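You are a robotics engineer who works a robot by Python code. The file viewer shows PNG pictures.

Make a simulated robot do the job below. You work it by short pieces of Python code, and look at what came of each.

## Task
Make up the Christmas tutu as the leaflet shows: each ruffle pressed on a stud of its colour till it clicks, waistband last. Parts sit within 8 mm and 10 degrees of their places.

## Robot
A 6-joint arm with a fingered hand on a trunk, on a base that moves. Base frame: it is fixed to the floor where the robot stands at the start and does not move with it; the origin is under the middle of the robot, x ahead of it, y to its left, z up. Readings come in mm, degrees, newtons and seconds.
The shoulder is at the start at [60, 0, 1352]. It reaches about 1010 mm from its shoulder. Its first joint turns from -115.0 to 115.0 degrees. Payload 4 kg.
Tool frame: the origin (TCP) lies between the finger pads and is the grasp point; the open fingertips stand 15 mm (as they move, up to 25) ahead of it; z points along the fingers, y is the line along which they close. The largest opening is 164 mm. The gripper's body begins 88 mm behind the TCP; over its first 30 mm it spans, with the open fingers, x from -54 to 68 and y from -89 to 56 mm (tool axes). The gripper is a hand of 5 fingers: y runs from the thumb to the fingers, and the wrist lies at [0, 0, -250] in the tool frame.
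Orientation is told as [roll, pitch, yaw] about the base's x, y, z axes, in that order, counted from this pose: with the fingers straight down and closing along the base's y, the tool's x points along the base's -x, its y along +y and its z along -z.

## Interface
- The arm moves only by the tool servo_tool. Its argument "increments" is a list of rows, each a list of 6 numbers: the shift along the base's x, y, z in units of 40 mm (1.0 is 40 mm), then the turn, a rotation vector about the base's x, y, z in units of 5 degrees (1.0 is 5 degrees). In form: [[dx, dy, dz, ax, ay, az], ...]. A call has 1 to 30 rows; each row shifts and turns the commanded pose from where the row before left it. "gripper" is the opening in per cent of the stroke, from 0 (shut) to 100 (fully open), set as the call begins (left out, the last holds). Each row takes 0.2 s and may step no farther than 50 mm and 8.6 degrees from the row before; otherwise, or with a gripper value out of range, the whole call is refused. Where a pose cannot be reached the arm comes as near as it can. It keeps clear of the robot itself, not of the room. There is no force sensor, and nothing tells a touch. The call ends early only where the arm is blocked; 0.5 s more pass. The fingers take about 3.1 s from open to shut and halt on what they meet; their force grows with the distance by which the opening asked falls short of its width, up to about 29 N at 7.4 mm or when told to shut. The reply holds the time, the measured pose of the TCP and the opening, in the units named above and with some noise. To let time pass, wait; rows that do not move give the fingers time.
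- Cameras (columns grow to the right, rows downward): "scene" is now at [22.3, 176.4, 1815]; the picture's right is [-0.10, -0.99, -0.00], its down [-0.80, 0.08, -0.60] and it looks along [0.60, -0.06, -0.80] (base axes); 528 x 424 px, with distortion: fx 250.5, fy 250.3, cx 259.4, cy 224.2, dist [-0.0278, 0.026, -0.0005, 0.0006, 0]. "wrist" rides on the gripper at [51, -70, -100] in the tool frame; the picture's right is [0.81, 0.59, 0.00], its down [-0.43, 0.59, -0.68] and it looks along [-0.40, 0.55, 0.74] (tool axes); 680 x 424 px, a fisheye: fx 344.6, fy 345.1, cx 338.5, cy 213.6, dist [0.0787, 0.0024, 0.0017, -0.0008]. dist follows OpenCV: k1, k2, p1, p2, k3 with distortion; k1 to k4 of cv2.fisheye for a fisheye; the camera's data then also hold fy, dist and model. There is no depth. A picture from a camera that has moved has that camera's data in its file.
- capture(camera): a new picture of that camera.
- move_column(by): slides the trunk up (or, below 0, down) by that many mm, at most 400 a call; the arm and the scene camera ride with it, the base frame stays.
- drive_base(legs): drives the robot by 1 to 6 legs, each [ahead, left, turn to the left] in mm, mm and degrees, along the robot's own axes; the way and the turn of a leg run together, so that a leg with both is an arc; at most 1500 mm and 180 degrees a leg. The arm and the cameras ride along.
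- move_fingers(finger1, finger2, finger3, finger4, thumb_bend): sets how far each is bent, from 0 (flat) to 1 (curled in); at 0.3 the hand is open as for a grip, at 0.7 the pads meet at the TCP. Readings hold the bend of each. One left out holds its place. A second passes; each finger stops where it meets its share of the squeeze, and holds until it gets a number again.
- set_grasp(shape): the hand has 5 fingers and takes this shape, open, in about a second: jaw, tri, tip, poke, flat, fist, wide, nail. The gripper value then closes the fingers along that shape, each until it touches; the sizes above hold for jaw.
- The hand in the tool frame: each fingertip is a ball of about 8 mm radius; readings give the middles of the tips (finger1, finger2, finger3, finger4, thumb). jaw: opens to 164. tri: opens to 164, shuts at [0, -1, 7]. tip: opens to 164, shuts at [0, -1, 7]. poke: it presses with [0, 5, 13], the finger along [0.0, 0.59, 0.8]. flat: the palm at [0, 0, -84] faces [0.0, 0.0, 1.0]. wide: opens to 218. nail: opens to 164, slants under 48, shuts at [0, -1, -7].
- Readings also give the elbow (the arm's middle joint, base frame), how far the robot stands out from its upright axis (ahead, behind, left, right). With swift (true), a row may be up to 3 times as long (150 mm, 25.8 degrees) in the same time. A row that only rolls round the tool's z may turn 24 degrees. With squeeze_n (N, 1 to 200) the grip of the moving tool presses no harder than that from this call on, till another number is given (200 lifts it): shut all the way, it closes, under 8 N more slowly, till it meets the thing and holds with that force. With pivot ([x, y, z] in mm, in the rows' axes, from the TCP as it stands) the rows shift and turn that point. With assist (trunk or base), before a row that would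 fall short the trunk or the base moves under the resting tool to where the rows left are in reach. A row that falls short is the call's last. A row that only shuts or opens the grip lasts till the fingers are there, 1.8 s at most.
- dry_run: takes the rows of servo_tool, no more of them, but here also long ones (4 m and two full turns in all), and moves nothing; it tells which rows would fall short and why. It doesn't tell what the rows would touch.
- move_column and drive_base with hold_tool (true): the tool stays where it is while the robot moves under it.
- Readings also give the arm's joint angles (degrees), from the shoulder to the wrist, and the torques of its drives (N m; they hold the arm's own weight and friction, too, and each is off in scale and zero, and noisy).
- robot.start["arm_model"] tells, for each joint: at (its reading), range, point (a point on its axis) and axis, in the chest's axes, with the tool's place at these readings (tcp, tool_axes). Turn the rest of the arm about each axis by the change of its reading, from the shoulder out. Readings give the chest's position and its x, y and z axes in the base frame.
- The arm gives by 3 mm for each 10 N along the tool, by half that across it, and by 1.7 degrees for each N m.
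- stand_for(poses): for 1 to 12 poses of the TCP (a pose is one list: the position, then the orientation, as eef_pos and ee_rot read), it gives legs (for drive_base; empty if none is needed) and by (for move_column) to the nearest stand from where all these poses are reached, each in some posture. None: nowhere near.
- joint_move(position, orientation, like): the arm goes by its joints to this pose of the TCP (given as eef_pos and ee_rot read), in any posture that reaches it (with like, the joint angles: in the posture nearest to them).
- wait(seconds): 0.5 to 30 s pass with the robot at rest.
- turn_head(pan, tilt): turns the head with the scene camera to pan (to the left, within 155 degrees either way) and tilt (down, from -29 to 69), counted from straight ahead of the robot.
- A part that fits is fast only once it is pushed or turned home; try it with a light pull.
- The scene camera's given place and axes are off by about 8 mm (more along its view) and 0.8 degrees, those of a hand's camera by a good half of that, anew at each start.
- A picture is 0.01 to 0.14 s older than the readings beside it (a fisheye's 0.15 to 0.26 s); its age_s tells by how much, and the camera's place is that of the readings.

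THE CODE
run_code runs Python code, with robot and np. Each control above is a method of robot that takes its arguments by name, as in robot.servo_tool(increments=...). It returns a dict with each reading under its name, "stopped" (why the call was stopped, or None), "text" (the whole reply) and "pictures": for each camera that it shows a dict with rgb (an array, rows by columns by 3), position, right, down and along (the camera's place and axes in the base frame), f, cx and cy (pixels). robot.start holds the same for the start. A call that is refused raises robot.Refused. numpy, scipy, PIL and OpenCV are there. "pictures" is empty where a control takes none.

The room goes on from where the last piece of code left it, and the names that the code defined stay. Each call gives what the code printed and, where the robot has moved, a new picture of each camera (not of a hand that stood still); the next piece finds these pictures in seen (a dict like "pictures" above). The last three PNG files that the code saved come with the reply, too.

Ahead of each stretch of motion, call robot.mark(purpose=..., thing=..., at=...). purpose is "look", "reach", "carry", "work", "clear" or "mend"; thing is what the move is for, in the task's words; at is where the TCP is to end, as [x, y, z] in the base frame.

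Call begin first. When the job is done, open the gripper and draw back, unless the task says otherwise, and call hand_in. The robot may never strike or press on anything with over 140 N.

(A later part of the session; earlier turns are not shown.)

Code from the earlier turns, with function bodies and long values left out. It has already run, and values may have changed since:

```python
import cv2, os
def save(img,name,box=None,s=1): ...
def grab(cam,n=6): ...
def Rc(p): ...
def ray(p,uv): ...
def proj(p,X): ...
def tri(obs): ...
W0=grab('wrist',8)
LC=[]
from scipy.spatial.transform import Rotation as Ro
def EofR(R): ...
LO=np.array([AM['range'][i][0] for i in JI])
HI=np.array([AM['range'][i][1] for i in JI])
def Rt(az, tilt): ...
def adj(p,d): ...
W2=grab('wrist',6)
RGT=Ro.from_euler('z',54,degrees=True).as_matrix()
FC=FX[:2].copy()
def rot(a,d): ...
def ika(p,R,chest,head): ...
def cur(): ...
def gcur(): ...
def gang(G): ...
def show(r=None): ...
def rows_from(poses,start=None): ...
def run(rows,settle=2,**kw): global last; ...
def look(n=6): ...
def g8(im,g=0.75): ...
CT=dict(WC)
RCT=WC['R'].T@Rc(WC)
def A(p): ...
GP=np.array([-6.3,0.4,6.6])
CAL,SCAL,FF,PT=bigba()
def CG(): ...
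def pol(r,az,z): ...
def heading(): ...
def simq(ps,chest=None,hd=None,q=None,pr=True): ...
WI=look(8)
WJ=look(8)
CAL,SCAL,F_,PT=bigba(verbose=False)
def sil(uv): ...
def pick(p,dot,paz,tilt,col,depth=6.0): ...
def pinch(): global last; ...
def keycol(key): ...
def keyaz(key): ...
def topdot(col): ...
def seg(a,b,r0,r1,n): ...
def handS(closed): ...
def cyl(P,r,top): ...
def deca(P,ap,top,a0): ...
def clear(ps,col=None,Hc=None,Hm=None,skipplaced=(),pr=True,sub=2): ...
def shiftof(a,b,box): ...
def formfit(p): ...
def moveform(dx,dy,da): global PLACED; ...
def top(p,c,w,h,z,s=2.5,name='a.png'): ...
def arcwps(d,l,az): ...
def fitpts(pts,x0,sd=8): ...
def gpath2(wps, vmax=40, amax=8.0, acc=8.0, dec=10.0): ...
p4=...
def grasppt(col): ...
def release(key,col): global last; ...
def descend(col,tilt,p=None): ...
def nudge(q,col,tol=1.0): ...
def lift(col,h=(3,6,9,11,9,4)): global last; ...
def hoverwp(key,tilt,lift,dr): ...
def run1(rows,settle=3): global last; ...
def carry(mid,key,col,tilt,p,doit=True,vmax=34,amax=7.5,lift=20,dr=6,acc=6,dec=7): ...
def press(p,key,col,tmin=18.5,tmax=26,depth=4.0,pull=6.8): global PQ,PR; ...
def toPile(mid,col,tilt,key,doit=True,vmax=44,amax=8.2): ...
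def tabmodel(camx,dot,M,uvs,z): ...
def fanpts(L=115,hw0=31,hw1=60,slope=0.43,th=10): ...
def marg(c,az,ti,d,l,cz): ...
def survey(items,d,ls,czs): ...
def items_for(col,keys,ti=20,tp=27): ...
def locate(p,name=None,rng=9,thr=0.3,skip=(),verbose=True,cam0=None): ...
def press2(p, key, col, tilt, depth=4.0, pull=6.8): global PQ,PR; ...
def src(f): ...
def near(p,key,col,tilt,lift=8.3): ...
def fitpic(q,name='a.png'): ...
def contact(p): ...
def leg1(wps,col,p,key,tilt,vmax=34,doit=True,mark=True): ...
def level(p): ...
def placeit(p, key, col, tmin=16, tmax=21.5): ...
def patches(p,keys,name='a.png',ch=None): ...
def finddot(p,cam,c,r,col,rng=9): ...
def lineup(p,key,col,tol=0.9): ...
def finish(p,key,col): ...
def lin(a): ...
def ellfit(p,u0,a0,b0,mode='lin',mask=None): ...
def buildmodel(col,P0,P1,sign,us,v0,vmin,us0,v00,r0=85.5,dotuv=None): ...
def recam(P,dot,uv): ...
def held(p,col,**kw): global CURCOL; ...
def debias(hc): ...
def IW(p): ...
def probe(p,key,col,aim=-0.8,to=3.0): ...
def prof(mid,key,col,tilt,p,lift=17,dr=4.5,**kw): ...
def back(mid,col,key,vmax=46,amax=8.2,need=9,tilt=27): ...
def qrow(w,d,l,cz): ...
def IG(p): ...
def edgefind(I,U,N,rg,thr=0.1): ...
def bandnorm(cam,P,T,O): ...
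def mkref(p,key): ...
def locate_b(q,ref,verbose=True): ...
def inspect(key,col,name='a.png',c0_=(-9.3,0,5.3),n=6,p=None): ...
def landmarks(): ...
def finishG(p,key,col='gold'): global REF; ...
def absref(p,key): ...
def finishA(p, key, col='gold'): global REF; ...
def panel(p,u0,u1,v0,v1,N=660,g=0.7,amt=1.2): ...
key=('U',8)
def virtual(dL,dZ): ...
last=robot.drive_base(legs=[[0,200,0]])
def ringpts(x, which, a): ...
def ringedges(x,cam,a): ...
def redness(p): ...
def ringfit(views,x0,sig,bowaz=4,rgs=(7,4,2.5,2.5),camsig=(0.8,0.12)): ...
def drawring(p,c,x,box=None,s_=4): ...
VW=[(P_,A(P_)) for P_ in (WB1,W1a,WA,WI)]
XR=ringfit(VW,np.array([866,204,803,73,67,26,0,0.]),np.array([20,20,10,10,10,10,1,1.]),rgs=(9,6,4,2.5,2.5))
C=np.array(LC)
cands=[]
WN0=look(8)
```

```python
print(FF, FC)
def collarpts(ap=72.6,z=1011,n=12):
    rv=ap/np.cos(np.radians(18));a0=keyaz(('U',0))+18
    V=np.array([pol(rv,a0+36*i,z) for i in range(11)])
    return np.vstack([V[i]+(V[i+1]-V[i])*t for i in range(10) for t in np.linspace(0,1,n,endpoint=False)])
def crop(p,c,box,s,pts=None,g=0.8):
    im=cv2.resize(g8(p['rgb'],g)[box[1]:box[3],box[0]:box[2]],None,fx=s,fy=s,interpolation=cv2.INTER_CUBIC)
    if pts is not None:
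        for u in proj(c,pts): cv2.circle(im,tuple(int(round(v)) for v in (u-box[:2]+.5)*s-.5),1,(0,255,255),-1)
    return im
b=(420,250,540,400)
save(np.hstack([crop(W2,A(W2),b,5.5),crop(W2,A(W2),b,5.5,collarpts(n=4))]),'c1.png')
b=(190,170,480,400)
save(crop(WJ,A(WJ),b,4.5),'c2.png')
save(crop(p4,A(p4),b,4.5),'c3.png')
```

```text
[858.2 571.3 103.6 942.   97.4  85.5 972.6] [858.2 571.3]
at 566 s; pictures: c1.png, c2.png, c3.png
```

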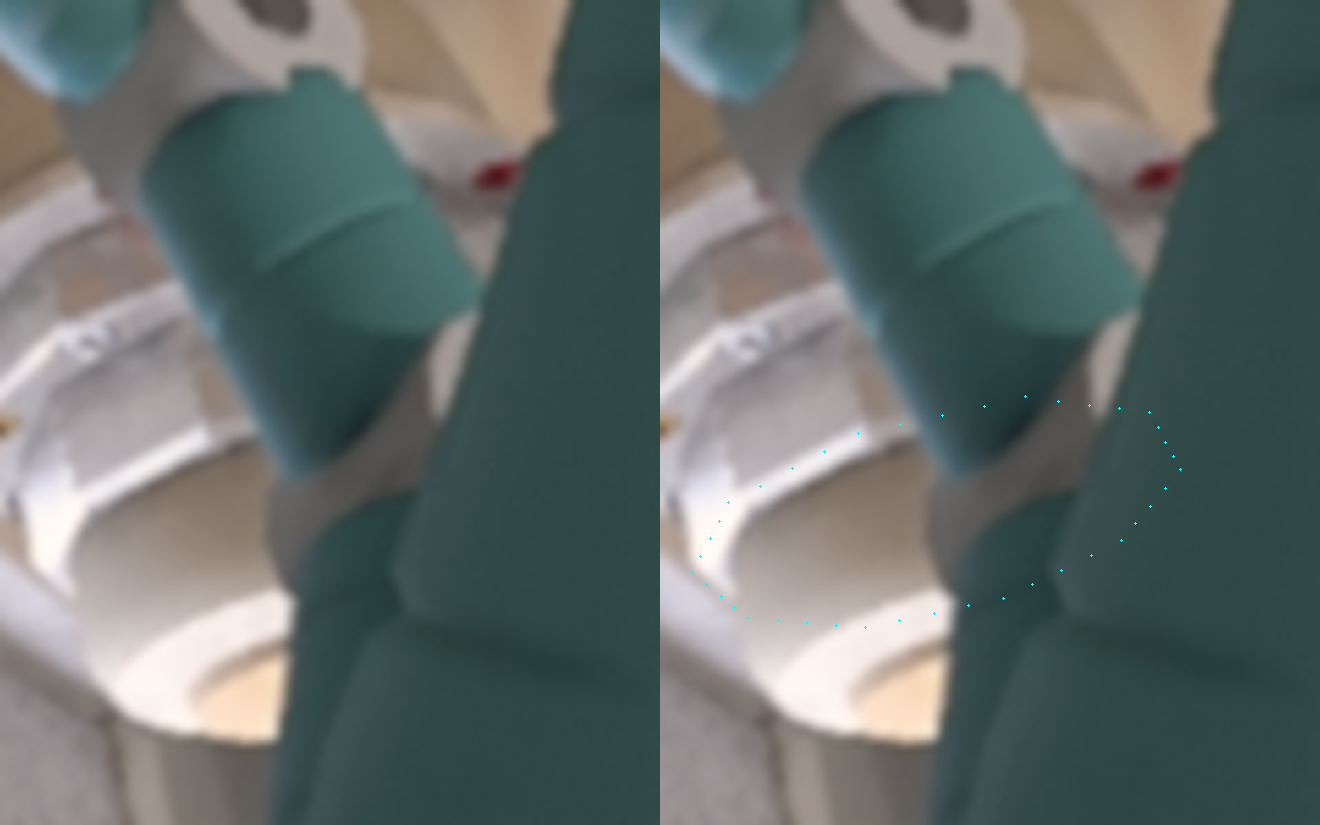

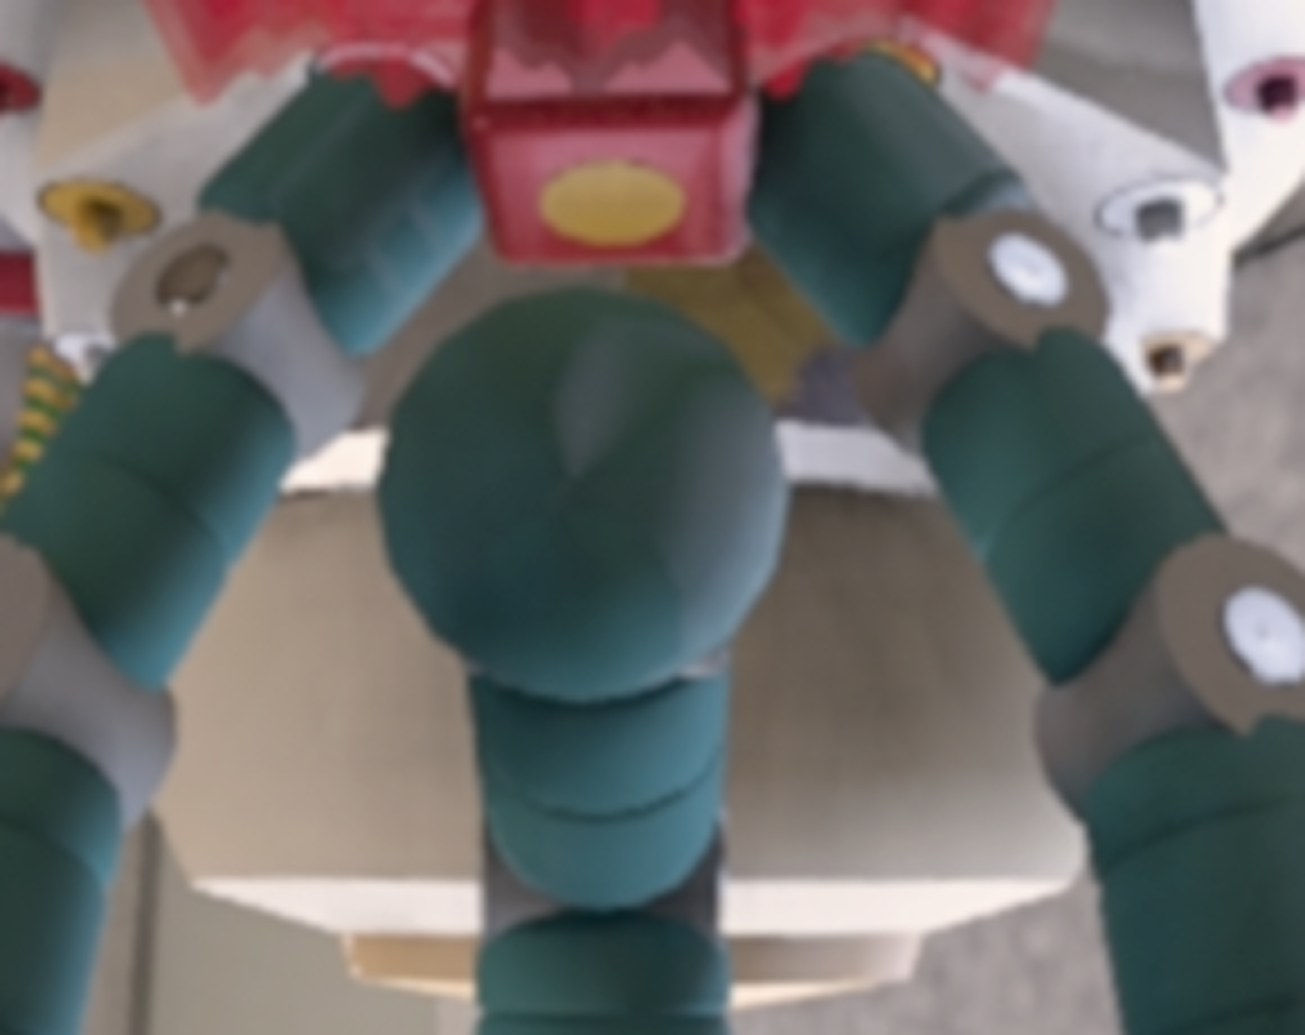

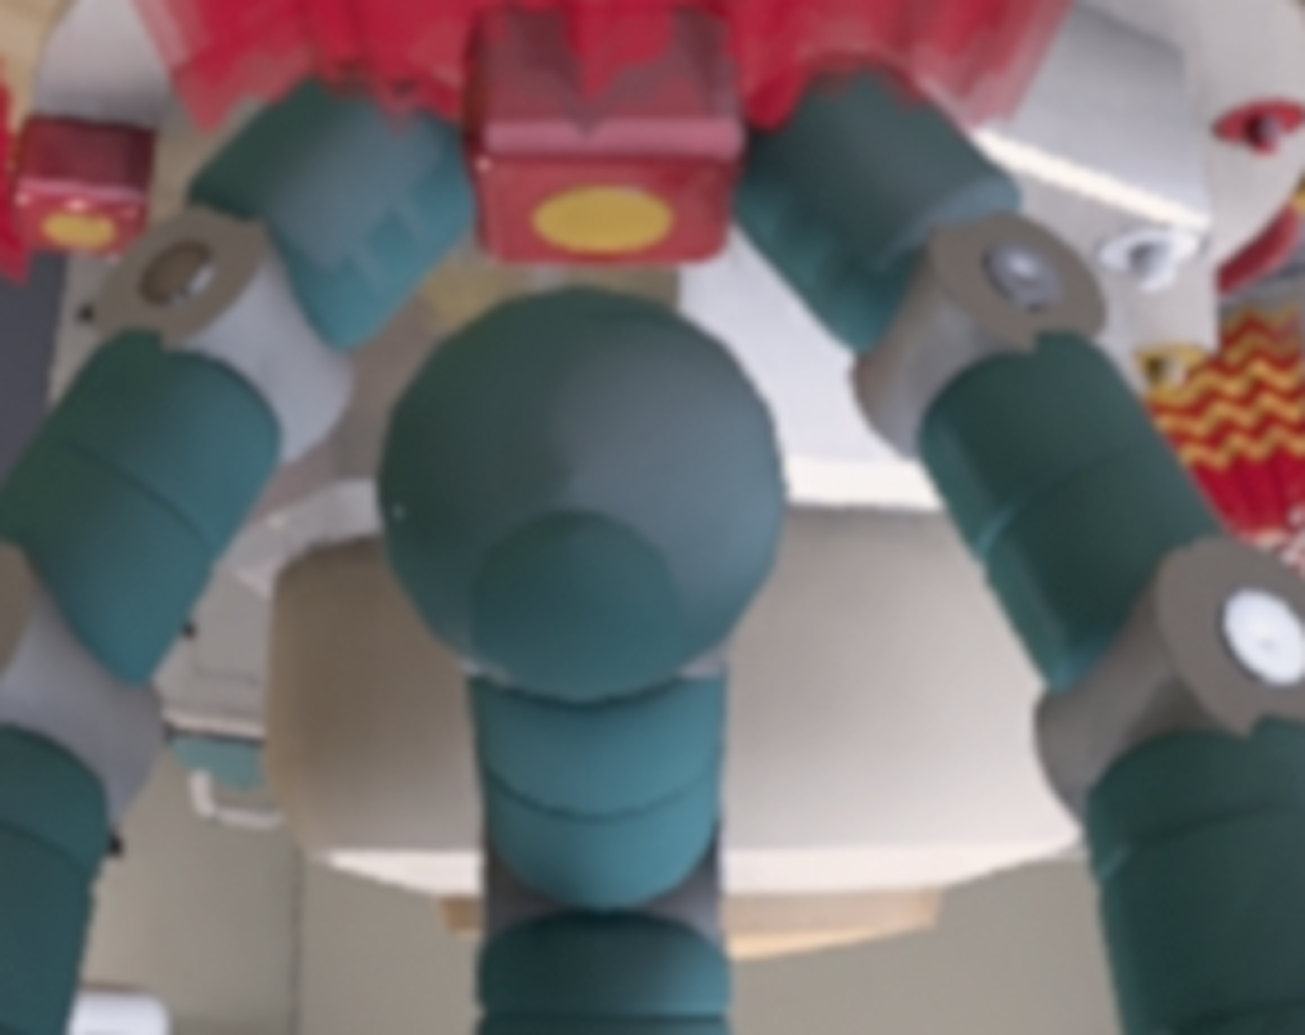

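```python
save(g8(W0['rgb'],0.8),'w0.png',s=2)
seenb=set()
for k_,v in list(globals().items()):
    if isinstance(v,dict) and 'rgb' in v and 'r' in v and 'fingertips' in v['r']:
        r=v['r'];T=np.array(r['fingertips'])
        s=(r['shape'],tuple(r['bend']))
        if s in seenb: continue
        seenb.add(s);print(k_,r['shape'],r['bend'],np.hypot(T[:,0],T[:,1]).round(1),T[:,2])
print(RGT, CAL, RCT, CT)
```

```text
[[ 0.6 -0.8  0. ]
 [ 0.8  0.6  0. ]
 [ 0.   0.   1. ]] [ 3.2 -2.1  6.8  0.2  1.  -0.2] [[ 0.8 -0.4 -0.4]
 [ 0.6  0.6  0.5]
 [-0.  -0.7  0.7]] {'position': array([  51.,  -70., -100.]), 'right': array([ 0.8,  0.6, -0. ]), 'down': array([-0.4,  0.6, -0.7]), 'along': array([-0.4,  0.5,  0.7]), 'f': 344.6, 'cx': 338.5, 'cy': 213.6, 'fy': 345.1, 'dist': array([ 0.1,  0. ,  0. , -0. ]), 'model': 'fisheye', 'age_s': 0.207, 'rgb': array([[[ 92,  82,  78],
        [ 95,  87,  84],
        [ 94,  87,  87],
        ...,
        [ 78,  67,  54],
        [ 77,  67,  56],
        [ 76,  66,  57]],

       [[ 82,  73,  69],
        [ 90,  82,  79],
        [ 94,  87,  86],
        ...,
        [ 78,  67,  56],
        [ 77,  67,  57],
        [ 76,  67,  57]],

       [[ 71,  63,  60],
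        [ 81,  73,  71],
        [ 91,  84,  82],
        ...,
        [ 76,  66,  56],
        [ 76,  67,  57],
        [ 75,  66,  57]],

       ...,

       [[136, 127, 119],
        [136, 128, 119],
        [136, 128, 119],
        ...,
        [143, 133, 118],
        [143, 133, 118],
        [143, 132, 117]],

       [[136, 128, 119],
        [137, 128, 119],
        [135, 128, 119],
        ...,
        [143, 132, 118],
        [143, 132, 118],
        [143, 132, 118]],

       [[136, 127, 119],
        [135, 128, 118],
        [136, 128, 119],
        ...,
        [142, 132, 118],
        [143, 132, 118],
        [142, 132, 118]]], shape=(424, 680, 3), dtype=uint8), 'std': 3.812838077545166, 'r': {'stopped': None, 'text': 'taken', 'taken': ''}, 'tcp': array([ 869.1,  -79. , 1004.1]), 'R': array([[ 0.7,  0.7,  0. ],
       [ 0.7, -0.7, -0.3],
       [-0.2,  0.3, -0.9]]), 'q': [51.7, 52.3, 0.0, 77.0, -18.5, 37.4, 16.2]}
at 566 s; pictures: w0.png
```

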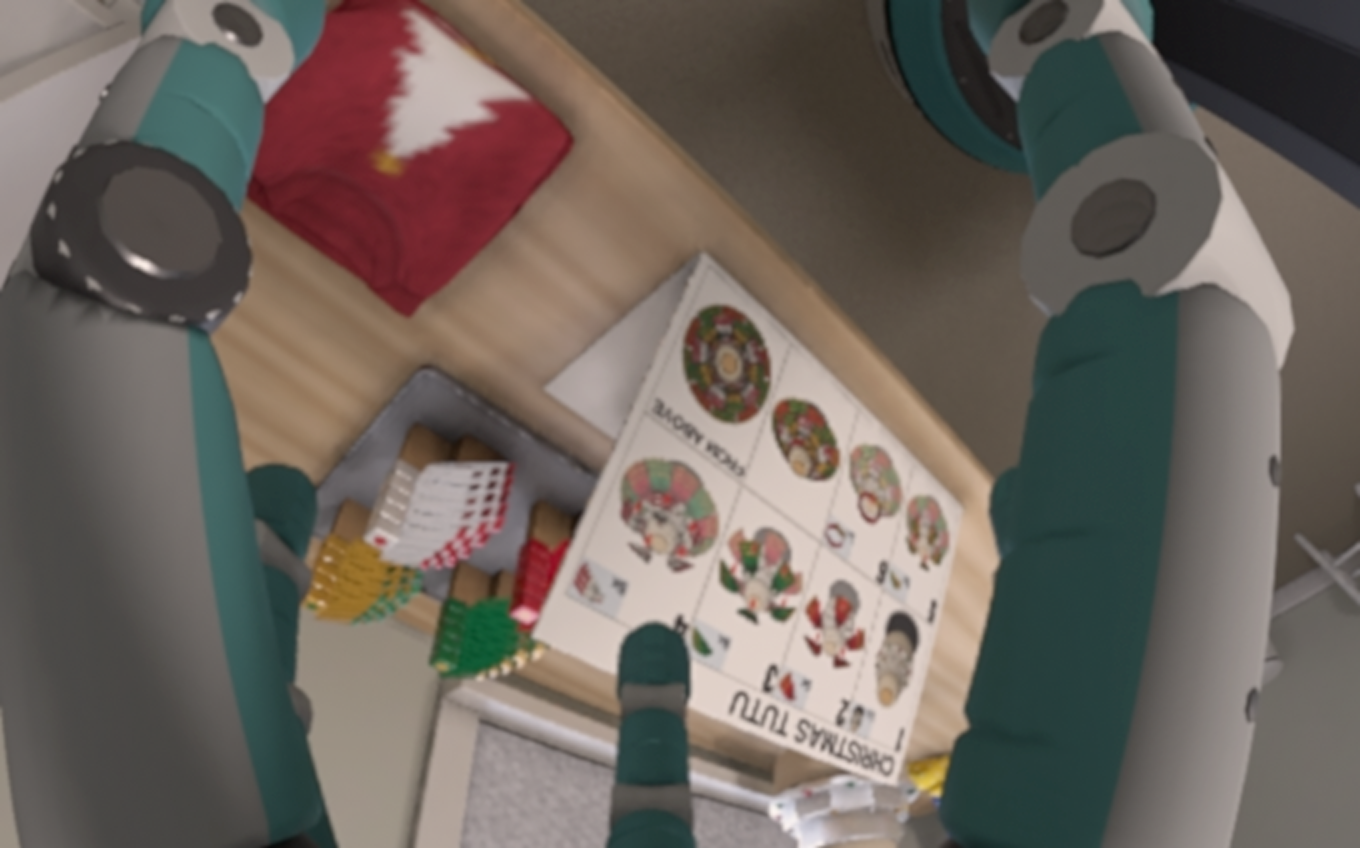

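```python
cg=CG();print(cg['position'])
def pin(uv,a,off):
    u=np.array([np.cos(np.radians(a)),np.sin(np.radians(a)),0]);n=np.array([-u[1],u[0],0])
    sgn=np.sign(cg['position']@n);v=ray(cg,uv)[0];t=(sgn*off-cg['position']@n)/(v@n);X=cg['position']+t*v
    return np.round([X@u,X[2]],1)
print('tips in G',(np.array([[86,-28,7],[53,73,7],[-53,73,7],[-86,-28,7],[0,-90,7]])@RGT.T).round(1))
print(proj(cg,np.array([[86,-28,7],[53,73,7],[-53,73,7],[-86,-28,7],[0,-90,7]])@RGT.T).round(0))
for off in (9,11,13):
    print(off,'open .3: left',[pin(uv,a,off) for a in(-36,) for uv in[(80,111),(118.5,12.5)]],'right',[pin(uv,36,off) for uv in[(556.5,108.5),(521.5,9)]])
    print('   ',[pin(uv,36,off) for uv in[(80,111),(118.5,12.5)]],[pin(uv,-36,off) for uv in[(556.5,108.5),(521.5,9)]])
# bow
def cr(p,c,X,h=38,s=8):
    u=proj(c,[X])[0].astype(int);b=np.array([u[0]-h,u[1]-h,u[0]+h,u[1]+h]);b[:2]=np.maximum(b[:2],0)
    im=crop(p,c,b,s,g=0.6);print(b)
    o=np.zeros((2*h*s,2*h*s,3),np.uint8);o[:im.shape[0],:im.shape[1]]=im[:2*h*s,:2*h*s];return o
print([k for k in VW[0][0].keys()][:3],len(VW))
CV=[adj(VW[i][1],XR[8+6*i:14+6*i]) for i in range(4)]
save(np.hstack([cr(VW[i][0],CV[i],[944,205,812],h=54 if i==0 else 36,s=4 if i==0 else 6) for i in range(3)]),'bow.png')
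```

```text
[ 83.5   3.3 -93.5]
tips in G [[ 73.2  53.1   7. ]
 [-27.9  85.8   7. ]
 [-90.2   0.    7. ]
 [-27.9 -86.    7. ]
 [ 72.8 -52.9   7. ]]
[[510.   2.]
 [510. 245.]
 [327. 320.]
 [143. 244.]
 [138.   4.]]
9 open .3: left [array([ 73.6, -49.7]), array([ 85.6, -19.9])] right [array([ 74.2, -50.4]), array([ 85.9, -19.2])]
    [array([ 138.3, -172.4]), array([ 109.6, -179. ])] [array([ 156.8, -208.7]), array([ 113.8, -210.8])]
11 open .3: left [array([ 73.2, -51.7]), array([ 84.7, -23.4])] right [array([ 74. , -52.7]), array([ 85. , -23.2])]
    [array([ 134.6, -168.2]), array([ 107.5, -174.5])] [array([ 152.5, -203.3]), array([ 111.6, -205.4])]
13 open .3: left [array([ 72.9, -53.8]), array([ 83.7, -26.8])] right [array([ 73.7, -55. ]), array([ 84.1, -27.2])]
    [array([ 130.9, -163.9]), array([ 105.4, -169.9])] [array([ 148.2, -197.9]), array([ 109.3, -199.9])]
['position', 'right', 'down'] 4
[296  39 404 147]
[284  89 356 161]
[432 101 504 173]
at 566 s; pictures: bow.png
```

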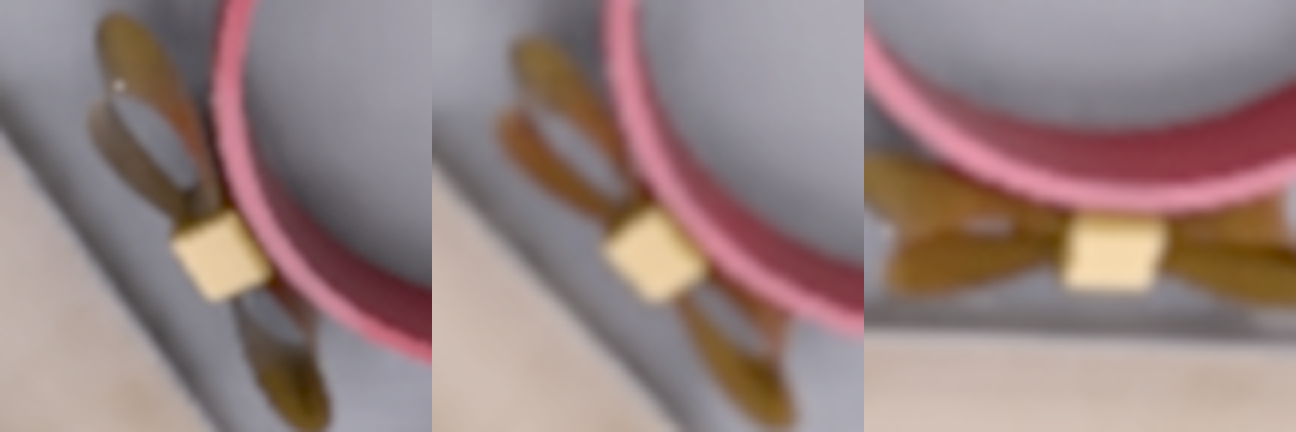

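```python
def px(i,u,v):
    o,s,x0=[((296,39),4,0),((284,89),6,432),((432,101),6,864)][i]
    return np.array([(u-x0+.5)/s-.5+o[0],(v+.5)/s-.5+o[1]])
K1,e1=tri([(CV[0],px(0,172,240)),(CV[1],px(1,603,252)),(CV[2],px(2,1062,288))])
K2,e2=tri([(CV[0],px(0,215,303)),(CV[1],px(1,657,303)),(CV[2],px(2,1153,290))])
print(K1,e1,K2,e2)
Km=(K1+K2)/2-XR[:3];BAZ=np.degrees(np.arctan2(Km[1],Km[0]));print('bow az',BAZ,np.hypot(*Km[:2]),Km[2])
Rb=rot([0,0,1],BAZ)
for nm,ob in dict(far=[(CV[0],px(0,118,14)),(CV[1],px(1,525,38))],near=[(CV[0],px(0,92,112)),(CV[1],px(1,497,122)),(CV[2],px(2,888,275))],low=[(CV[0],px(0,312,430)),(CV[1],px(1,785,428))]).items():
    X_,e=tri(ob);print(nm,(X_-XR[:3])@Rb,e)
print(LO,HI)
ch=np.array(last['chest position']);hd=heading()
def vpose(c,az):
    return np.array(c,float),Rt(az,0)@RGT
for nm,c in [('tray',[855.3,194.6,820]),('tray hi',[855.3,194.6,960]),('mid',[850,330,1100]),('form hi',[858.2,571.3,1105]),('form',[858.2,571.3,1018])]:
    for dz in (0,60):
        o=ika(*vpose(c,0),ch+[0,0,dz],hd);print(nm,dz,o[0] if o else None)
```

```text
[954.8 200.7 822.3] [array([-0.5,  0.6]), array([ 0.1, -0.5]), array([ 0.3, -0. ])] [950.  218.9 824.5] [array([0.1, 0. ]), array([0.3, 0.3]), array([-0.5,  0. ])]
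bow az 8.872420839079936 98.28015732336694 18.379370649798375
far [ 87.4 -55.1  -4.2] [array([-0.,  0.]), array([ 0., -0.])]
near [ 96.  -50.1  22.5] [array([-0.3, -1.1]), array([0.5, 0.2]), array([0.1, 0.5])]
low [92.5 53.6 22.8] [array([ 0.1, -0.1]), array([-0. ,  0.1])]
[-112.  -18.    2. -164.  -81. -172.] [112. 155. 147. 164.  81. 172.]
tray 0 [ 29.6  70.1  95.2  -0.   14.7 122.6]
tray 60 [ 29.6  79.4  87.3  -0.   13.4 122.6]
tray hi 0 [ 29.6  49.4 107.9  -0.   22.8 122.6]
tray hi 60 [ 29.6  58.1 103.4  -0.   18.5 122.6]
mid 0 [ 13.5  26.7 119.9   0.   33.5 138.6]
mid 60 [ 13.5  34.9 118.7   0.   26.4 138.6]
form hi 0 [-15.5  31.3 110.7   0.1  38.1 167.6]
form hi 60 [-15.5  38.8 109.6   0.1  31.7 167.6]
form 0 [-15.5  42.3 108.7   0.1  29.  167.6]
form 60 [-15.5  50.6 105.6   0.1  23.9 167.6]
at 566 s; pictures: none, as the robot has not moved
```

```python
handS_ruffle=handS
def clawS(closed=False,rt=90.3):
    S=[];k=(rt-90.3)
    pts=[(45,-100),(73.7+0.42*k,-51-0.2*k),(85.8+0.73*k,-19-0.42*k),(rt,7-0.5*k)]
    for a in(36,108,180,-108,-36):
        u=np.array([np.cos(np.radians(a)),np.sin(np.radians(a)),0]);P=[u*r+[0,0,z] for r,z in pts]
        for i,(r0,r1) in enumerate([(10,10),(10,9),(9,8)]): S.extend(seg(P[i],P[i+1],r0,r1,7))
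    for a in range(0,360,36): S.append([42*np.cos(np.radians(a)),42*np.sin(np.radians(a)),-110,16])
    S+=seg([0,0,-150],[0,0,-250],42,45,5);S.append([86,0,-100,18])
    return np.array(S)
def tw(t,az,ti=0): return (np.array(t,float)+Rt(az,ti)@GP,az,ti)   # waypoint given by the TCP
RC0=XR[:3].copy();print(RC0,BAZ)
c,G=gcur();az0,ti0,_=gang(G)
w1=[(c+[0,0,26],az0,ti0),(pol(96,43,1058),44,19),(pol(84,38,1096),40,14)]
ps1=gpath2(w1,vmax=26,acc=7,dec=12);handS=handS_ruffle;simq(ps1);_=clear(ps1,skipplaced=[key]);print(key)
```

```text
[855.3 194.6 805. ] 8.872420839079936
rows 7 min [-21.3  51.3  61.2  -6.3  66.3 130.9] max [-19.1  69.   76.1  -3.3  72.9 132.9] end [-19.1  51.3  76.1  -3.3  66.3 132.9] margin 8.1 maxstep [0.9 4.8 4.9 1.  2.8 0.8]
clear: hand/placed 6@0.5 hand/form 3@0.5 of 7
('U', 8)
at 566 s; pictures: none, as the robot has not moved
```

```python
def w2(): return [tw([905,520,1112],32,9),tw([880,350,1075],18,3),tw([858,215,965],10,0),tw([RC0[0],RC0[1],872],BAZ,0)]
# dry check of the second leg from the end of the first
keep=last;v=dict(last);v['eef_pos']=list(ps1[-1][0]);v['ee_rot']=list(EofR(ps1[-1][1]));last=v
ps2=gpath2(w2(),vmax=42,acc=9,dec=9);handS=lambda c:clawS();Q=simq(ps2,q=np.array([-19.1,51.3,76.1,-3.3,66.3,132.9]));cl=clear(ps2)
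last=keep
ok=min(v.min() for v in cl.values())>15 and len(ps2)<=27
print(ok)
if ok:
    release(key,'gold')
    c,G=gcur();az0,ti0,_=gang(G);w1[0]=(c+[0,0,26],az0,ti0)
    ps1=gpath2(w1,vmax=26,acc=7,dec=12)
    robot.mark(purpose='clear',thing='gold ruffle',at=[float(v) for v in ps1[-1][0]])
    run(rows_from(ps1),settle=0);show()
    ps2=gpath2(w2(),vmax=42,acc=9,dec=9)
    robot.mark(purpose='reach',thing='waistband',at=[float(RC0[0]),float(RC0[1]),816.])
    run(rows_from(ps2),settle=3,gripper=100);show();print(last['fingertips'])
    H1=look(8);SH1=grab('scene',8)
    save(g8(H1['rgb'],0.8),'h1.png',s=2);save(g8(SH1['rgb'],0.8),'sh1.png',box=(180,180,400,340),s=6)
```

```text
rows 18 min [-18.7  33.7  77.6  -3.3  16.9 113.7] max [ 29.6  62.3 112.9  -0.   65.5 132.9] end [ 29.6  62.3 100.9  -0.   16.9 113.7] margin 15.5 maxstep [4.8 5.5 6.2 0.5 4.3 2.6]
clear: hand/form 32@6.0 of 18
True
t 569.4 stop None pinch [ 923.8  623.  1095.6] az,tilt,roll [40.  14.5  0.2] q [-19.3, 51.2, 0.0, 75.8, -3.4, 66.8, 133.3] bend [0.09, 0.6, 1.0, 0.6, 0.12] open 126.6
t 574.2 stop None pinch [850.5 194.  865.8] az,tilt,roll [ 9.3 -0.5 -0.1] q [29.4, 61.7, 0.0, 101.6, 1.5, 16.2, 112.1] bend [0.3, 0.29, 0.3, 0.3, 0.3] open 163.8
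[[85.7, -26.9, 7.5], [53.1, 73.7, 7.6], [-52.9, 73.1, 6.5], [-86.0, -28.2, 7.3], [0.2, -89.9, 7.7]]
at 574 s; pictures: scene, wrist, h1.png, sh1.png
```

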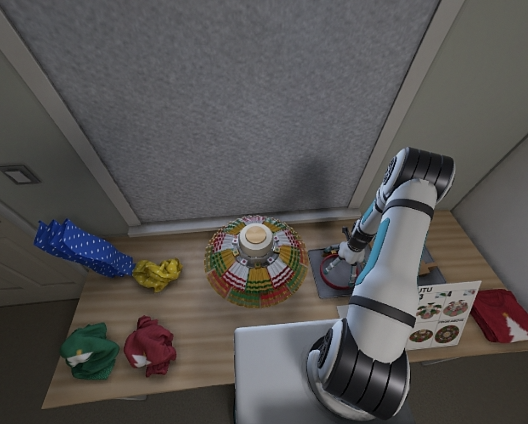

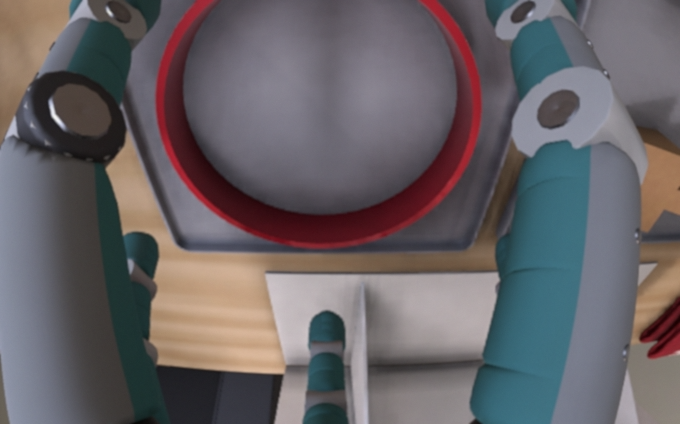

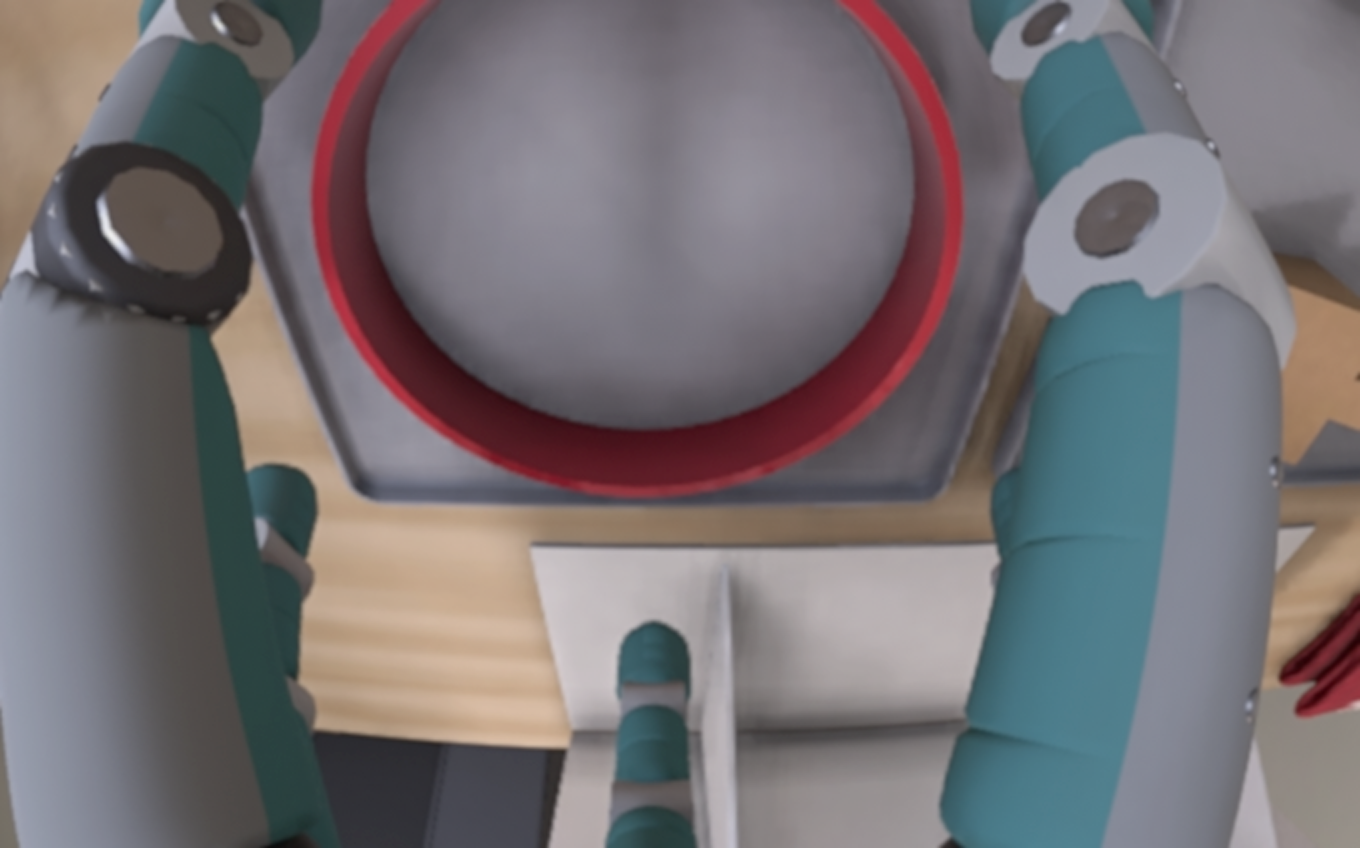

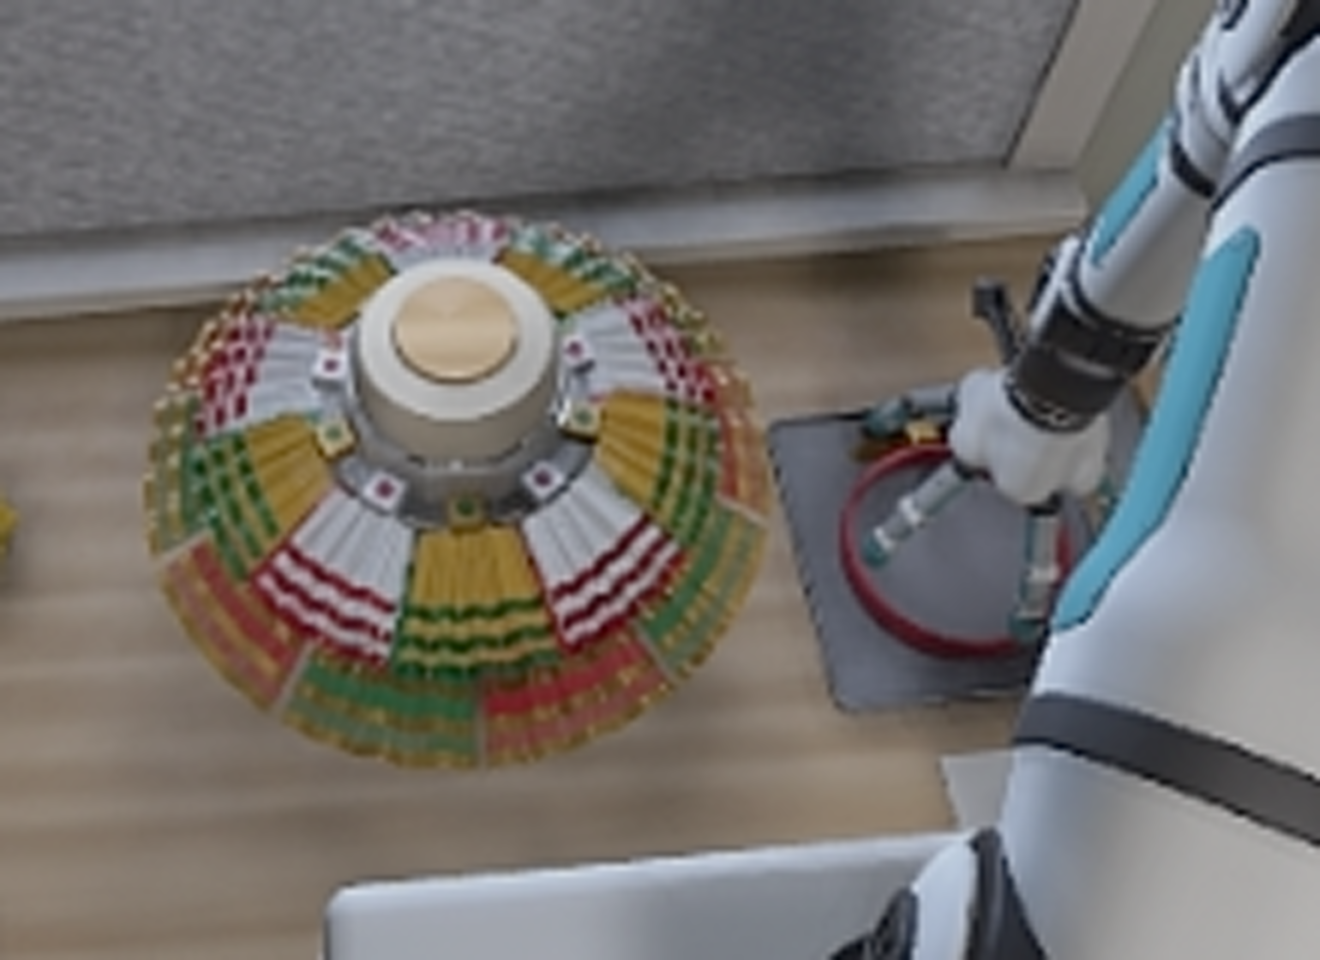

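```python
VW2=VW+[(H1,A(H1))]
x0=XR[:8].copy()
# first a coarse fit on the new view alone
xa=ringfit([(H1,A(H1))],x0,np.array([5,5,3,1.5,1.5,1.5,1,1]),bowaz=BAZ,rgs=(14,8,4,2.5),camsig=(0.01,0.01))
print(H1['tcp'],H1['position'],A(H1)['position'])
save(drawring(H1,A(H1),xa),'r1.png')
```

```text
ring [855.13, 199.2, 804.41, 81.2, 76.96, 27.15, 0.35, 0.21] n [183] rms 0.33
[[ 0.  0. -0.  0.  0.  0.]]
[856.6 195.4 872.5] [940.1 207.8 973.2] [937.6 204.2 966.7]
at 574 s; pictures: r1.png
```

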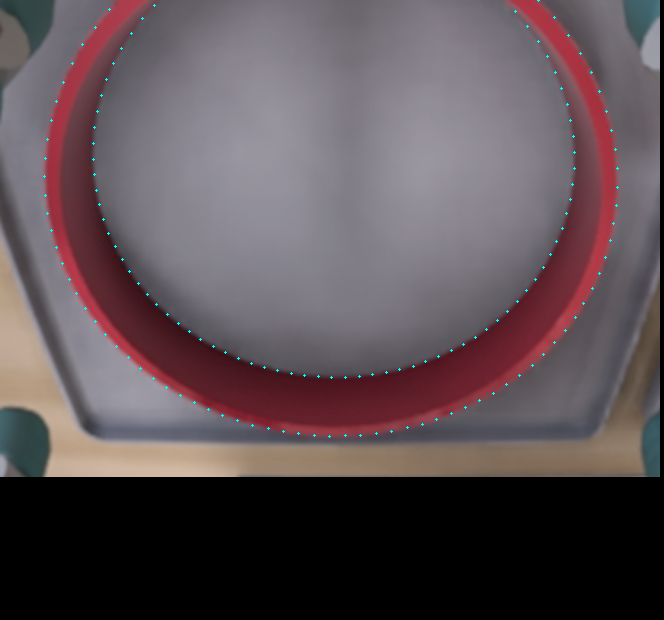

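```python
cg=CG()
T=np.array(last['fingertips'])@RGT.T
im=cv2.resize(g8(H1['rgb'],0.7),None,fx=2,fy=2,interpolation=cv2.INTER_CUBIC)
Tn=np.array([[90.3*np.cos(np.radians(a)),90.3*np.sin(np.radians(a)),7] for a in(36,108,180,-108,-36)])
def ballout(c,X,r=8,n=24):
    v=X-c['position'];v/=np.linalg.norm(v);a=np.cross(v,[0,0,1.]);a/=np.linalg.norm(a);b=np.cross(v,a);t=np.linspace(0,2*np.pi,n,endpoint=False)
    return X+r*(np.cos(t)[:,None]*a+np.sin(t)[:,None]*b)
P=np.vstack([ballout(cg,X) for X in Tn])
save(np.hstack([crop(H1,cg,np.array(b),7,P) for b in[(110,215,173,295),(295,295,358,375),(475,215,538,295)]]),'tipsv.png')
x0=XR[:8].copy();x0[:3]=[855.2,198,804.7]
VW2=VW+[(H1,A(H1))]
XR2=ringfit(VW2,x0,np.array([5,5,3,2,2,2,0.3,0.3]),bowaz=BAZ,rgs=(7,4,2.5,2.5),camsig=(1.5,0.2))
```

```text
ring [855.35, 195.54, 804.05, 81.1, 77.36, 27.71, -0.17, 0.04] n [137, 199, 167, 184, 185] rms 0.64
[[ 0.7  0.4  1.4 -0.   0.1  0.1]
 [-1.4 -0.6 -0.8  0.1 -0.3 -0.1]
 [ 1.3 -0.8  4.1  0.  -0.1 -0.1]
 [ 0.3  2.8 -1.6  0.  -0.  -0. ]
 [ 1.9  0.7  0.4  0.1  0.5  0.2]]
at 574 s; pictures: tipsv.png
```

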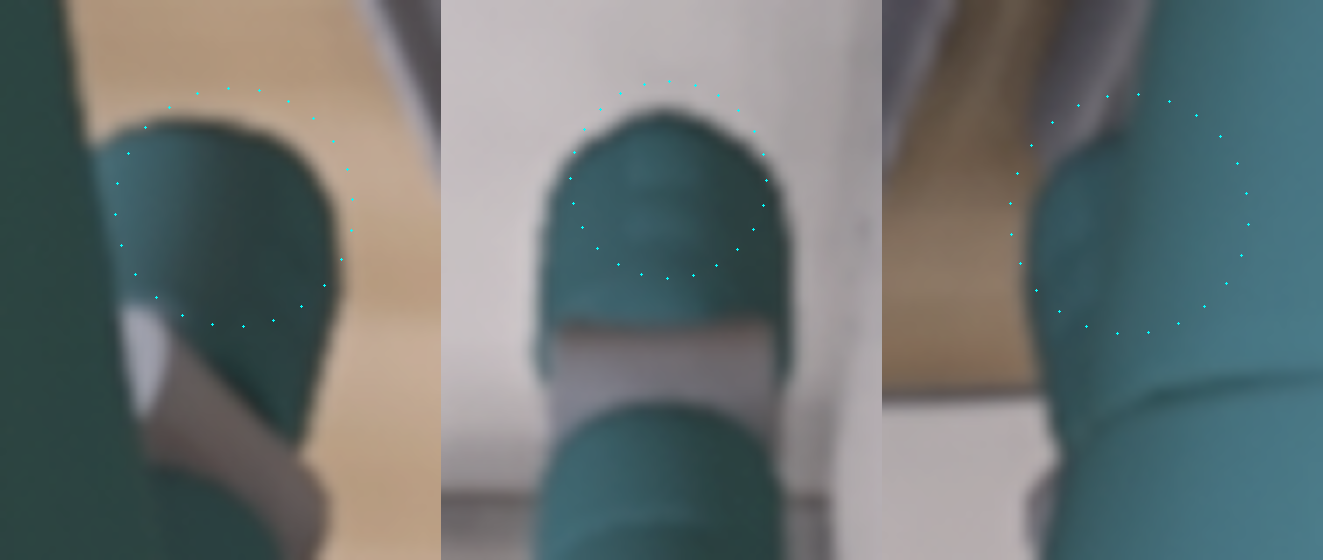

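```python
def inG(c,X):  # world point -> grip frame, by way of the camera
    return cg['position']+(np.atleast_2d(X)-c['position'])@Rc(c)@Rc(cg).T
xa=ringfit([(H1,A(H1))],np.r_[855.1,199.2,804.2,81.1,77.2,27.6,0,0],np.array([5,5,3,.3,.3,.4,1,1]),bowaz=BAZ,rgs=(4,2.5,2.5),camsig=(0.01,0.01))
nrm_=Ro.from_rotvec(np.radians([xa[6],xa[7],0])).as_matrix()[:,2]
topG=inG(A(H1),xa[:3]+nrm_*xa[5]/2)[0];nG=(nrm_@Rc(A(H1)))@Rc(cg).T
print('top centre in G',topG.round(2).tolist(),'normal',np.degrees(nG[:2]).round(2).tolist())
G=Rt(BAZ,0)
dG=topG-np.array([0,0,-3.0]);dW=G@dG;print('move',dW)
robot.mark(purpose='reach',thing='waistband',at=[float(v) for v in cur()[0]+dW])
last=robot.move_fingers(finger1=0.272,finger2=0.272,finger3=0.272,finger4=0.272,thumb_bend=0.272)
T=np.array(last['fingertips']);print(np.hypot(T[:,0],T[:,1]),T[:,2],last['bend']);show()
```

```text
ring [855.0, 199.21, 804.18, 81.29, 77.07, 27.26, 0.34, 0.22] n [185] rms 0.24
[[ 0. -0. -0.  0.  0.  0.]]
top centre in G [0.26, -4.64, 54.84] normal [0.53, 0.18]
move [ -0.5   4.6 -57.8]
[93.7 93.6 93.6 93.4 93.8] [5.8 4.7 5.5 4.7 4.4] [0.27, 0.27, 0.27, 0.27, 0.28]
t 575.1 stop None pinch [850.6 194.  865.9] az,tilt,roll [ 9.3 -0.5 -0.1] q [29.3, 61.7, 0.0, 101.6, 1.5, 16.2, 112.1] bend [0.27, 0.27, 0.27, 0.27, 0.28] open 95.4
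at 575 s; pictures: scene, wrist
```

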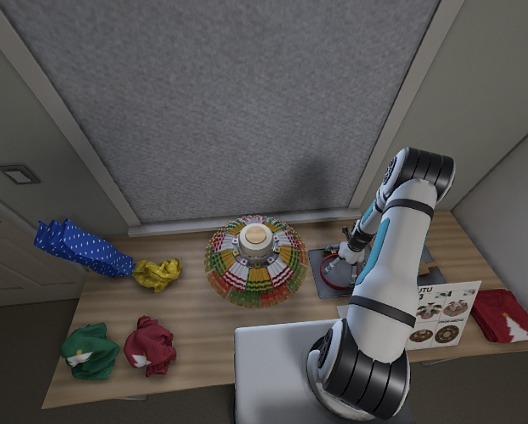

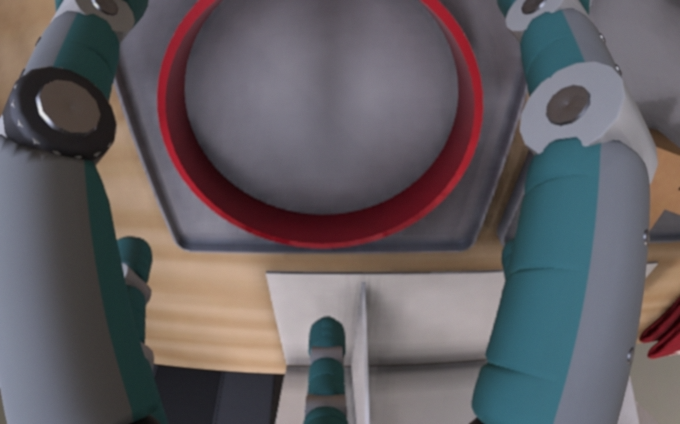

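```python
G=gcur()[1];dW=G@(topG-np.array([0,0,-3.0]));rv=G@np.array([0.18,-0.5,0])
wz=np.array([5,10,13,12,9,6,3.]);wz/=wz.sum();wl=np.array([.35,.4,.25,0,0,0,0])
rows=[[float(v) for v in np.r_[dW[:2]*a/40,dW[2]*b/40,rv*a/5]] for a,b in zip(wl,wz)]
print(dW,rv)
run(rows,settle=3);show();T=np.array(last['fingertips']);print(np.hypot(T[:,0],T[:,1]),T[:,2],last['joint torques'])
H2=look(8)
cg=CG()
def ringG(p,x0,sig,mask=None,rgs=(6,3.5,2.5,2.5)):
    # fit the band in the grip frame (turned so that z is up): x0=[cx,cy,cz(mid),Ro,Ri,h,tx,ty]
    F=np.diag([1.,-1,-1]);c=dict(cg);c['position']=F@cg['position'];c['right'],c['down'],c['along']=(F@Rc(cg)).T
    q=dict(p)
    if mask: q['mask']=mask
    return ringfit([(q,c)],np.array(x0,float),np.array(sig,float),bowaz=0,rgs=rgs,camsig=(0.001,0.001))[:8],c
def handmask(p):
    a=cv2.GaussianBlur(p['rgb'].astype(np.float32),(0,0),1.0)
    teal=((a[...,1]-a[...,0])>8)&((a[...,2]-a[...,0])>6)
    m=cv2.dilate(teal.astype(np.uint8),np.ones((9,9),np.uint8))>0
    return lambda U:~m[np.clip(U[:,1].round().astype(int),0,423),np.clip(U[:,0].round().astype(int),0,679)]
xg,cU=ringG(H2,[0,0,3-13.7,81.2,77.1,27.4,0,0],[3,3,3,.2,.2,.3,1,1],handmask(H2))
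save(drawring(H2,cU,xg),'r2.png')
```

```text
[  0.    4.8 -57.8] [0.1 0.5 0. ]
t 577.2 stop None pinch [850.2 197.  807.7] az,tilt,roll [ 8.9  0.1 -0.3] q [28.8, 70.5, 0.0, 95.2, 0.8, 14.3, 113.8] bend [0.27, 0.27, 0.27, 0.27, 0.28] open 95.4
[93.7 93.6 93.6 93.4 93.8] [5.8 4.7 5.5 4.7 4.4] [-0.35, -21.27, -0.18, -3.13, 0.17, -0.3, 0.09]
ring [0.05, -0.28, -11.47, 81.34, 76.99, 27.08, 0.05, -0.15] n [141] rms 0.26
[[-0.  0. -0. -0. -0.  0.]]
at 577 s; pictures: scene, wrist, r2.png
```

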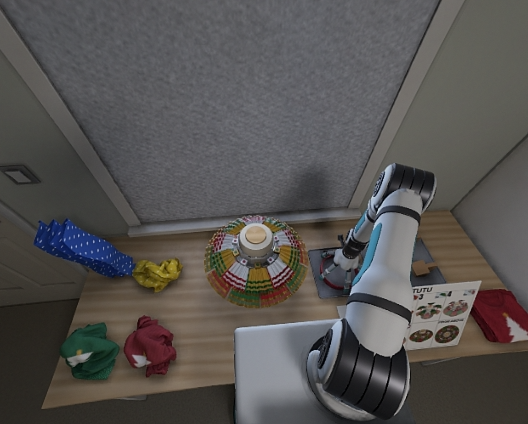

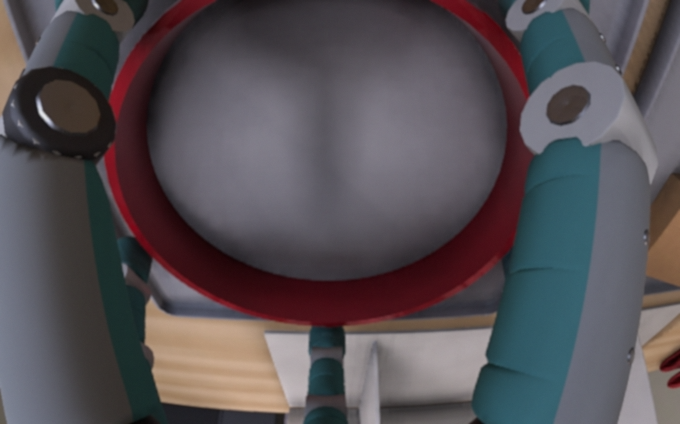

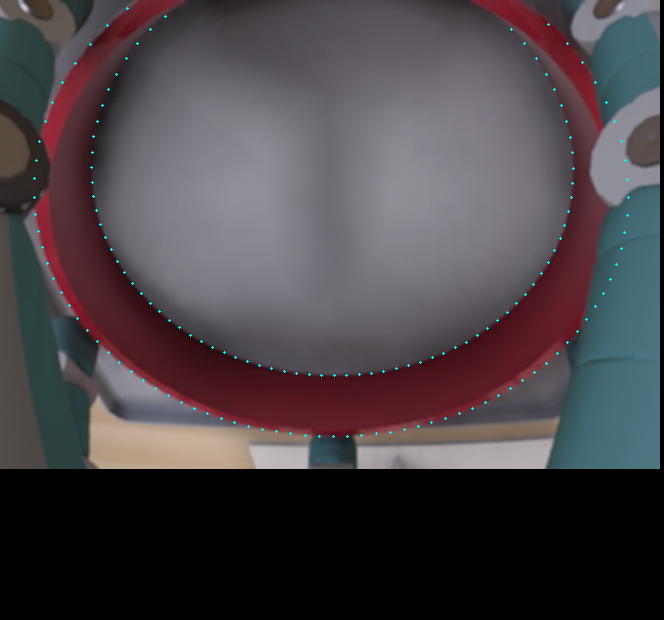

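```python
run([],settle=5,gripper=95,squeeze_n=16);show();T=np.array(last['fingertips']);print(np.hypot(T[:,0],T[:,1]),T[:,2],last['joint torques'])
H3=look(8)
xg,cU=ringG(H3,[0,0,-11.5,81.3,77.0,27.1,0,0],[3,3,3,.1,.1,.15,1,1],handmask(H3))
save(g8(H3['rgb'],0.7),'h3.png',s=2)
```

```text
t 578.8 stop None pinch [849.1 197.4 807.5] az,tilt,roll [ 8.9  0.1 -0.3] q [28.8, 70.4, 0.0, 95.3, 0.9, 14.4, 113.7] bend [0.3, 0.3, 0.3, 0.3, 0.31] open 162.6
[89.7 89.5 89.3 89.1 89.3] [6.4 7.  7.5 7.2 7.1] [-0.98, -20.19, -0.2, -4.1, 0.24, -0.41, 0.15]
ring [0.86, -0.27, -12.5, 81.3, 77.0, 27.1, -0.02, -0.25] n [133] rms 0.22
[[-0.  0. -0. -0. -0. -0.]]
at 579 s; pictures: scene, wrist, h3.png
```

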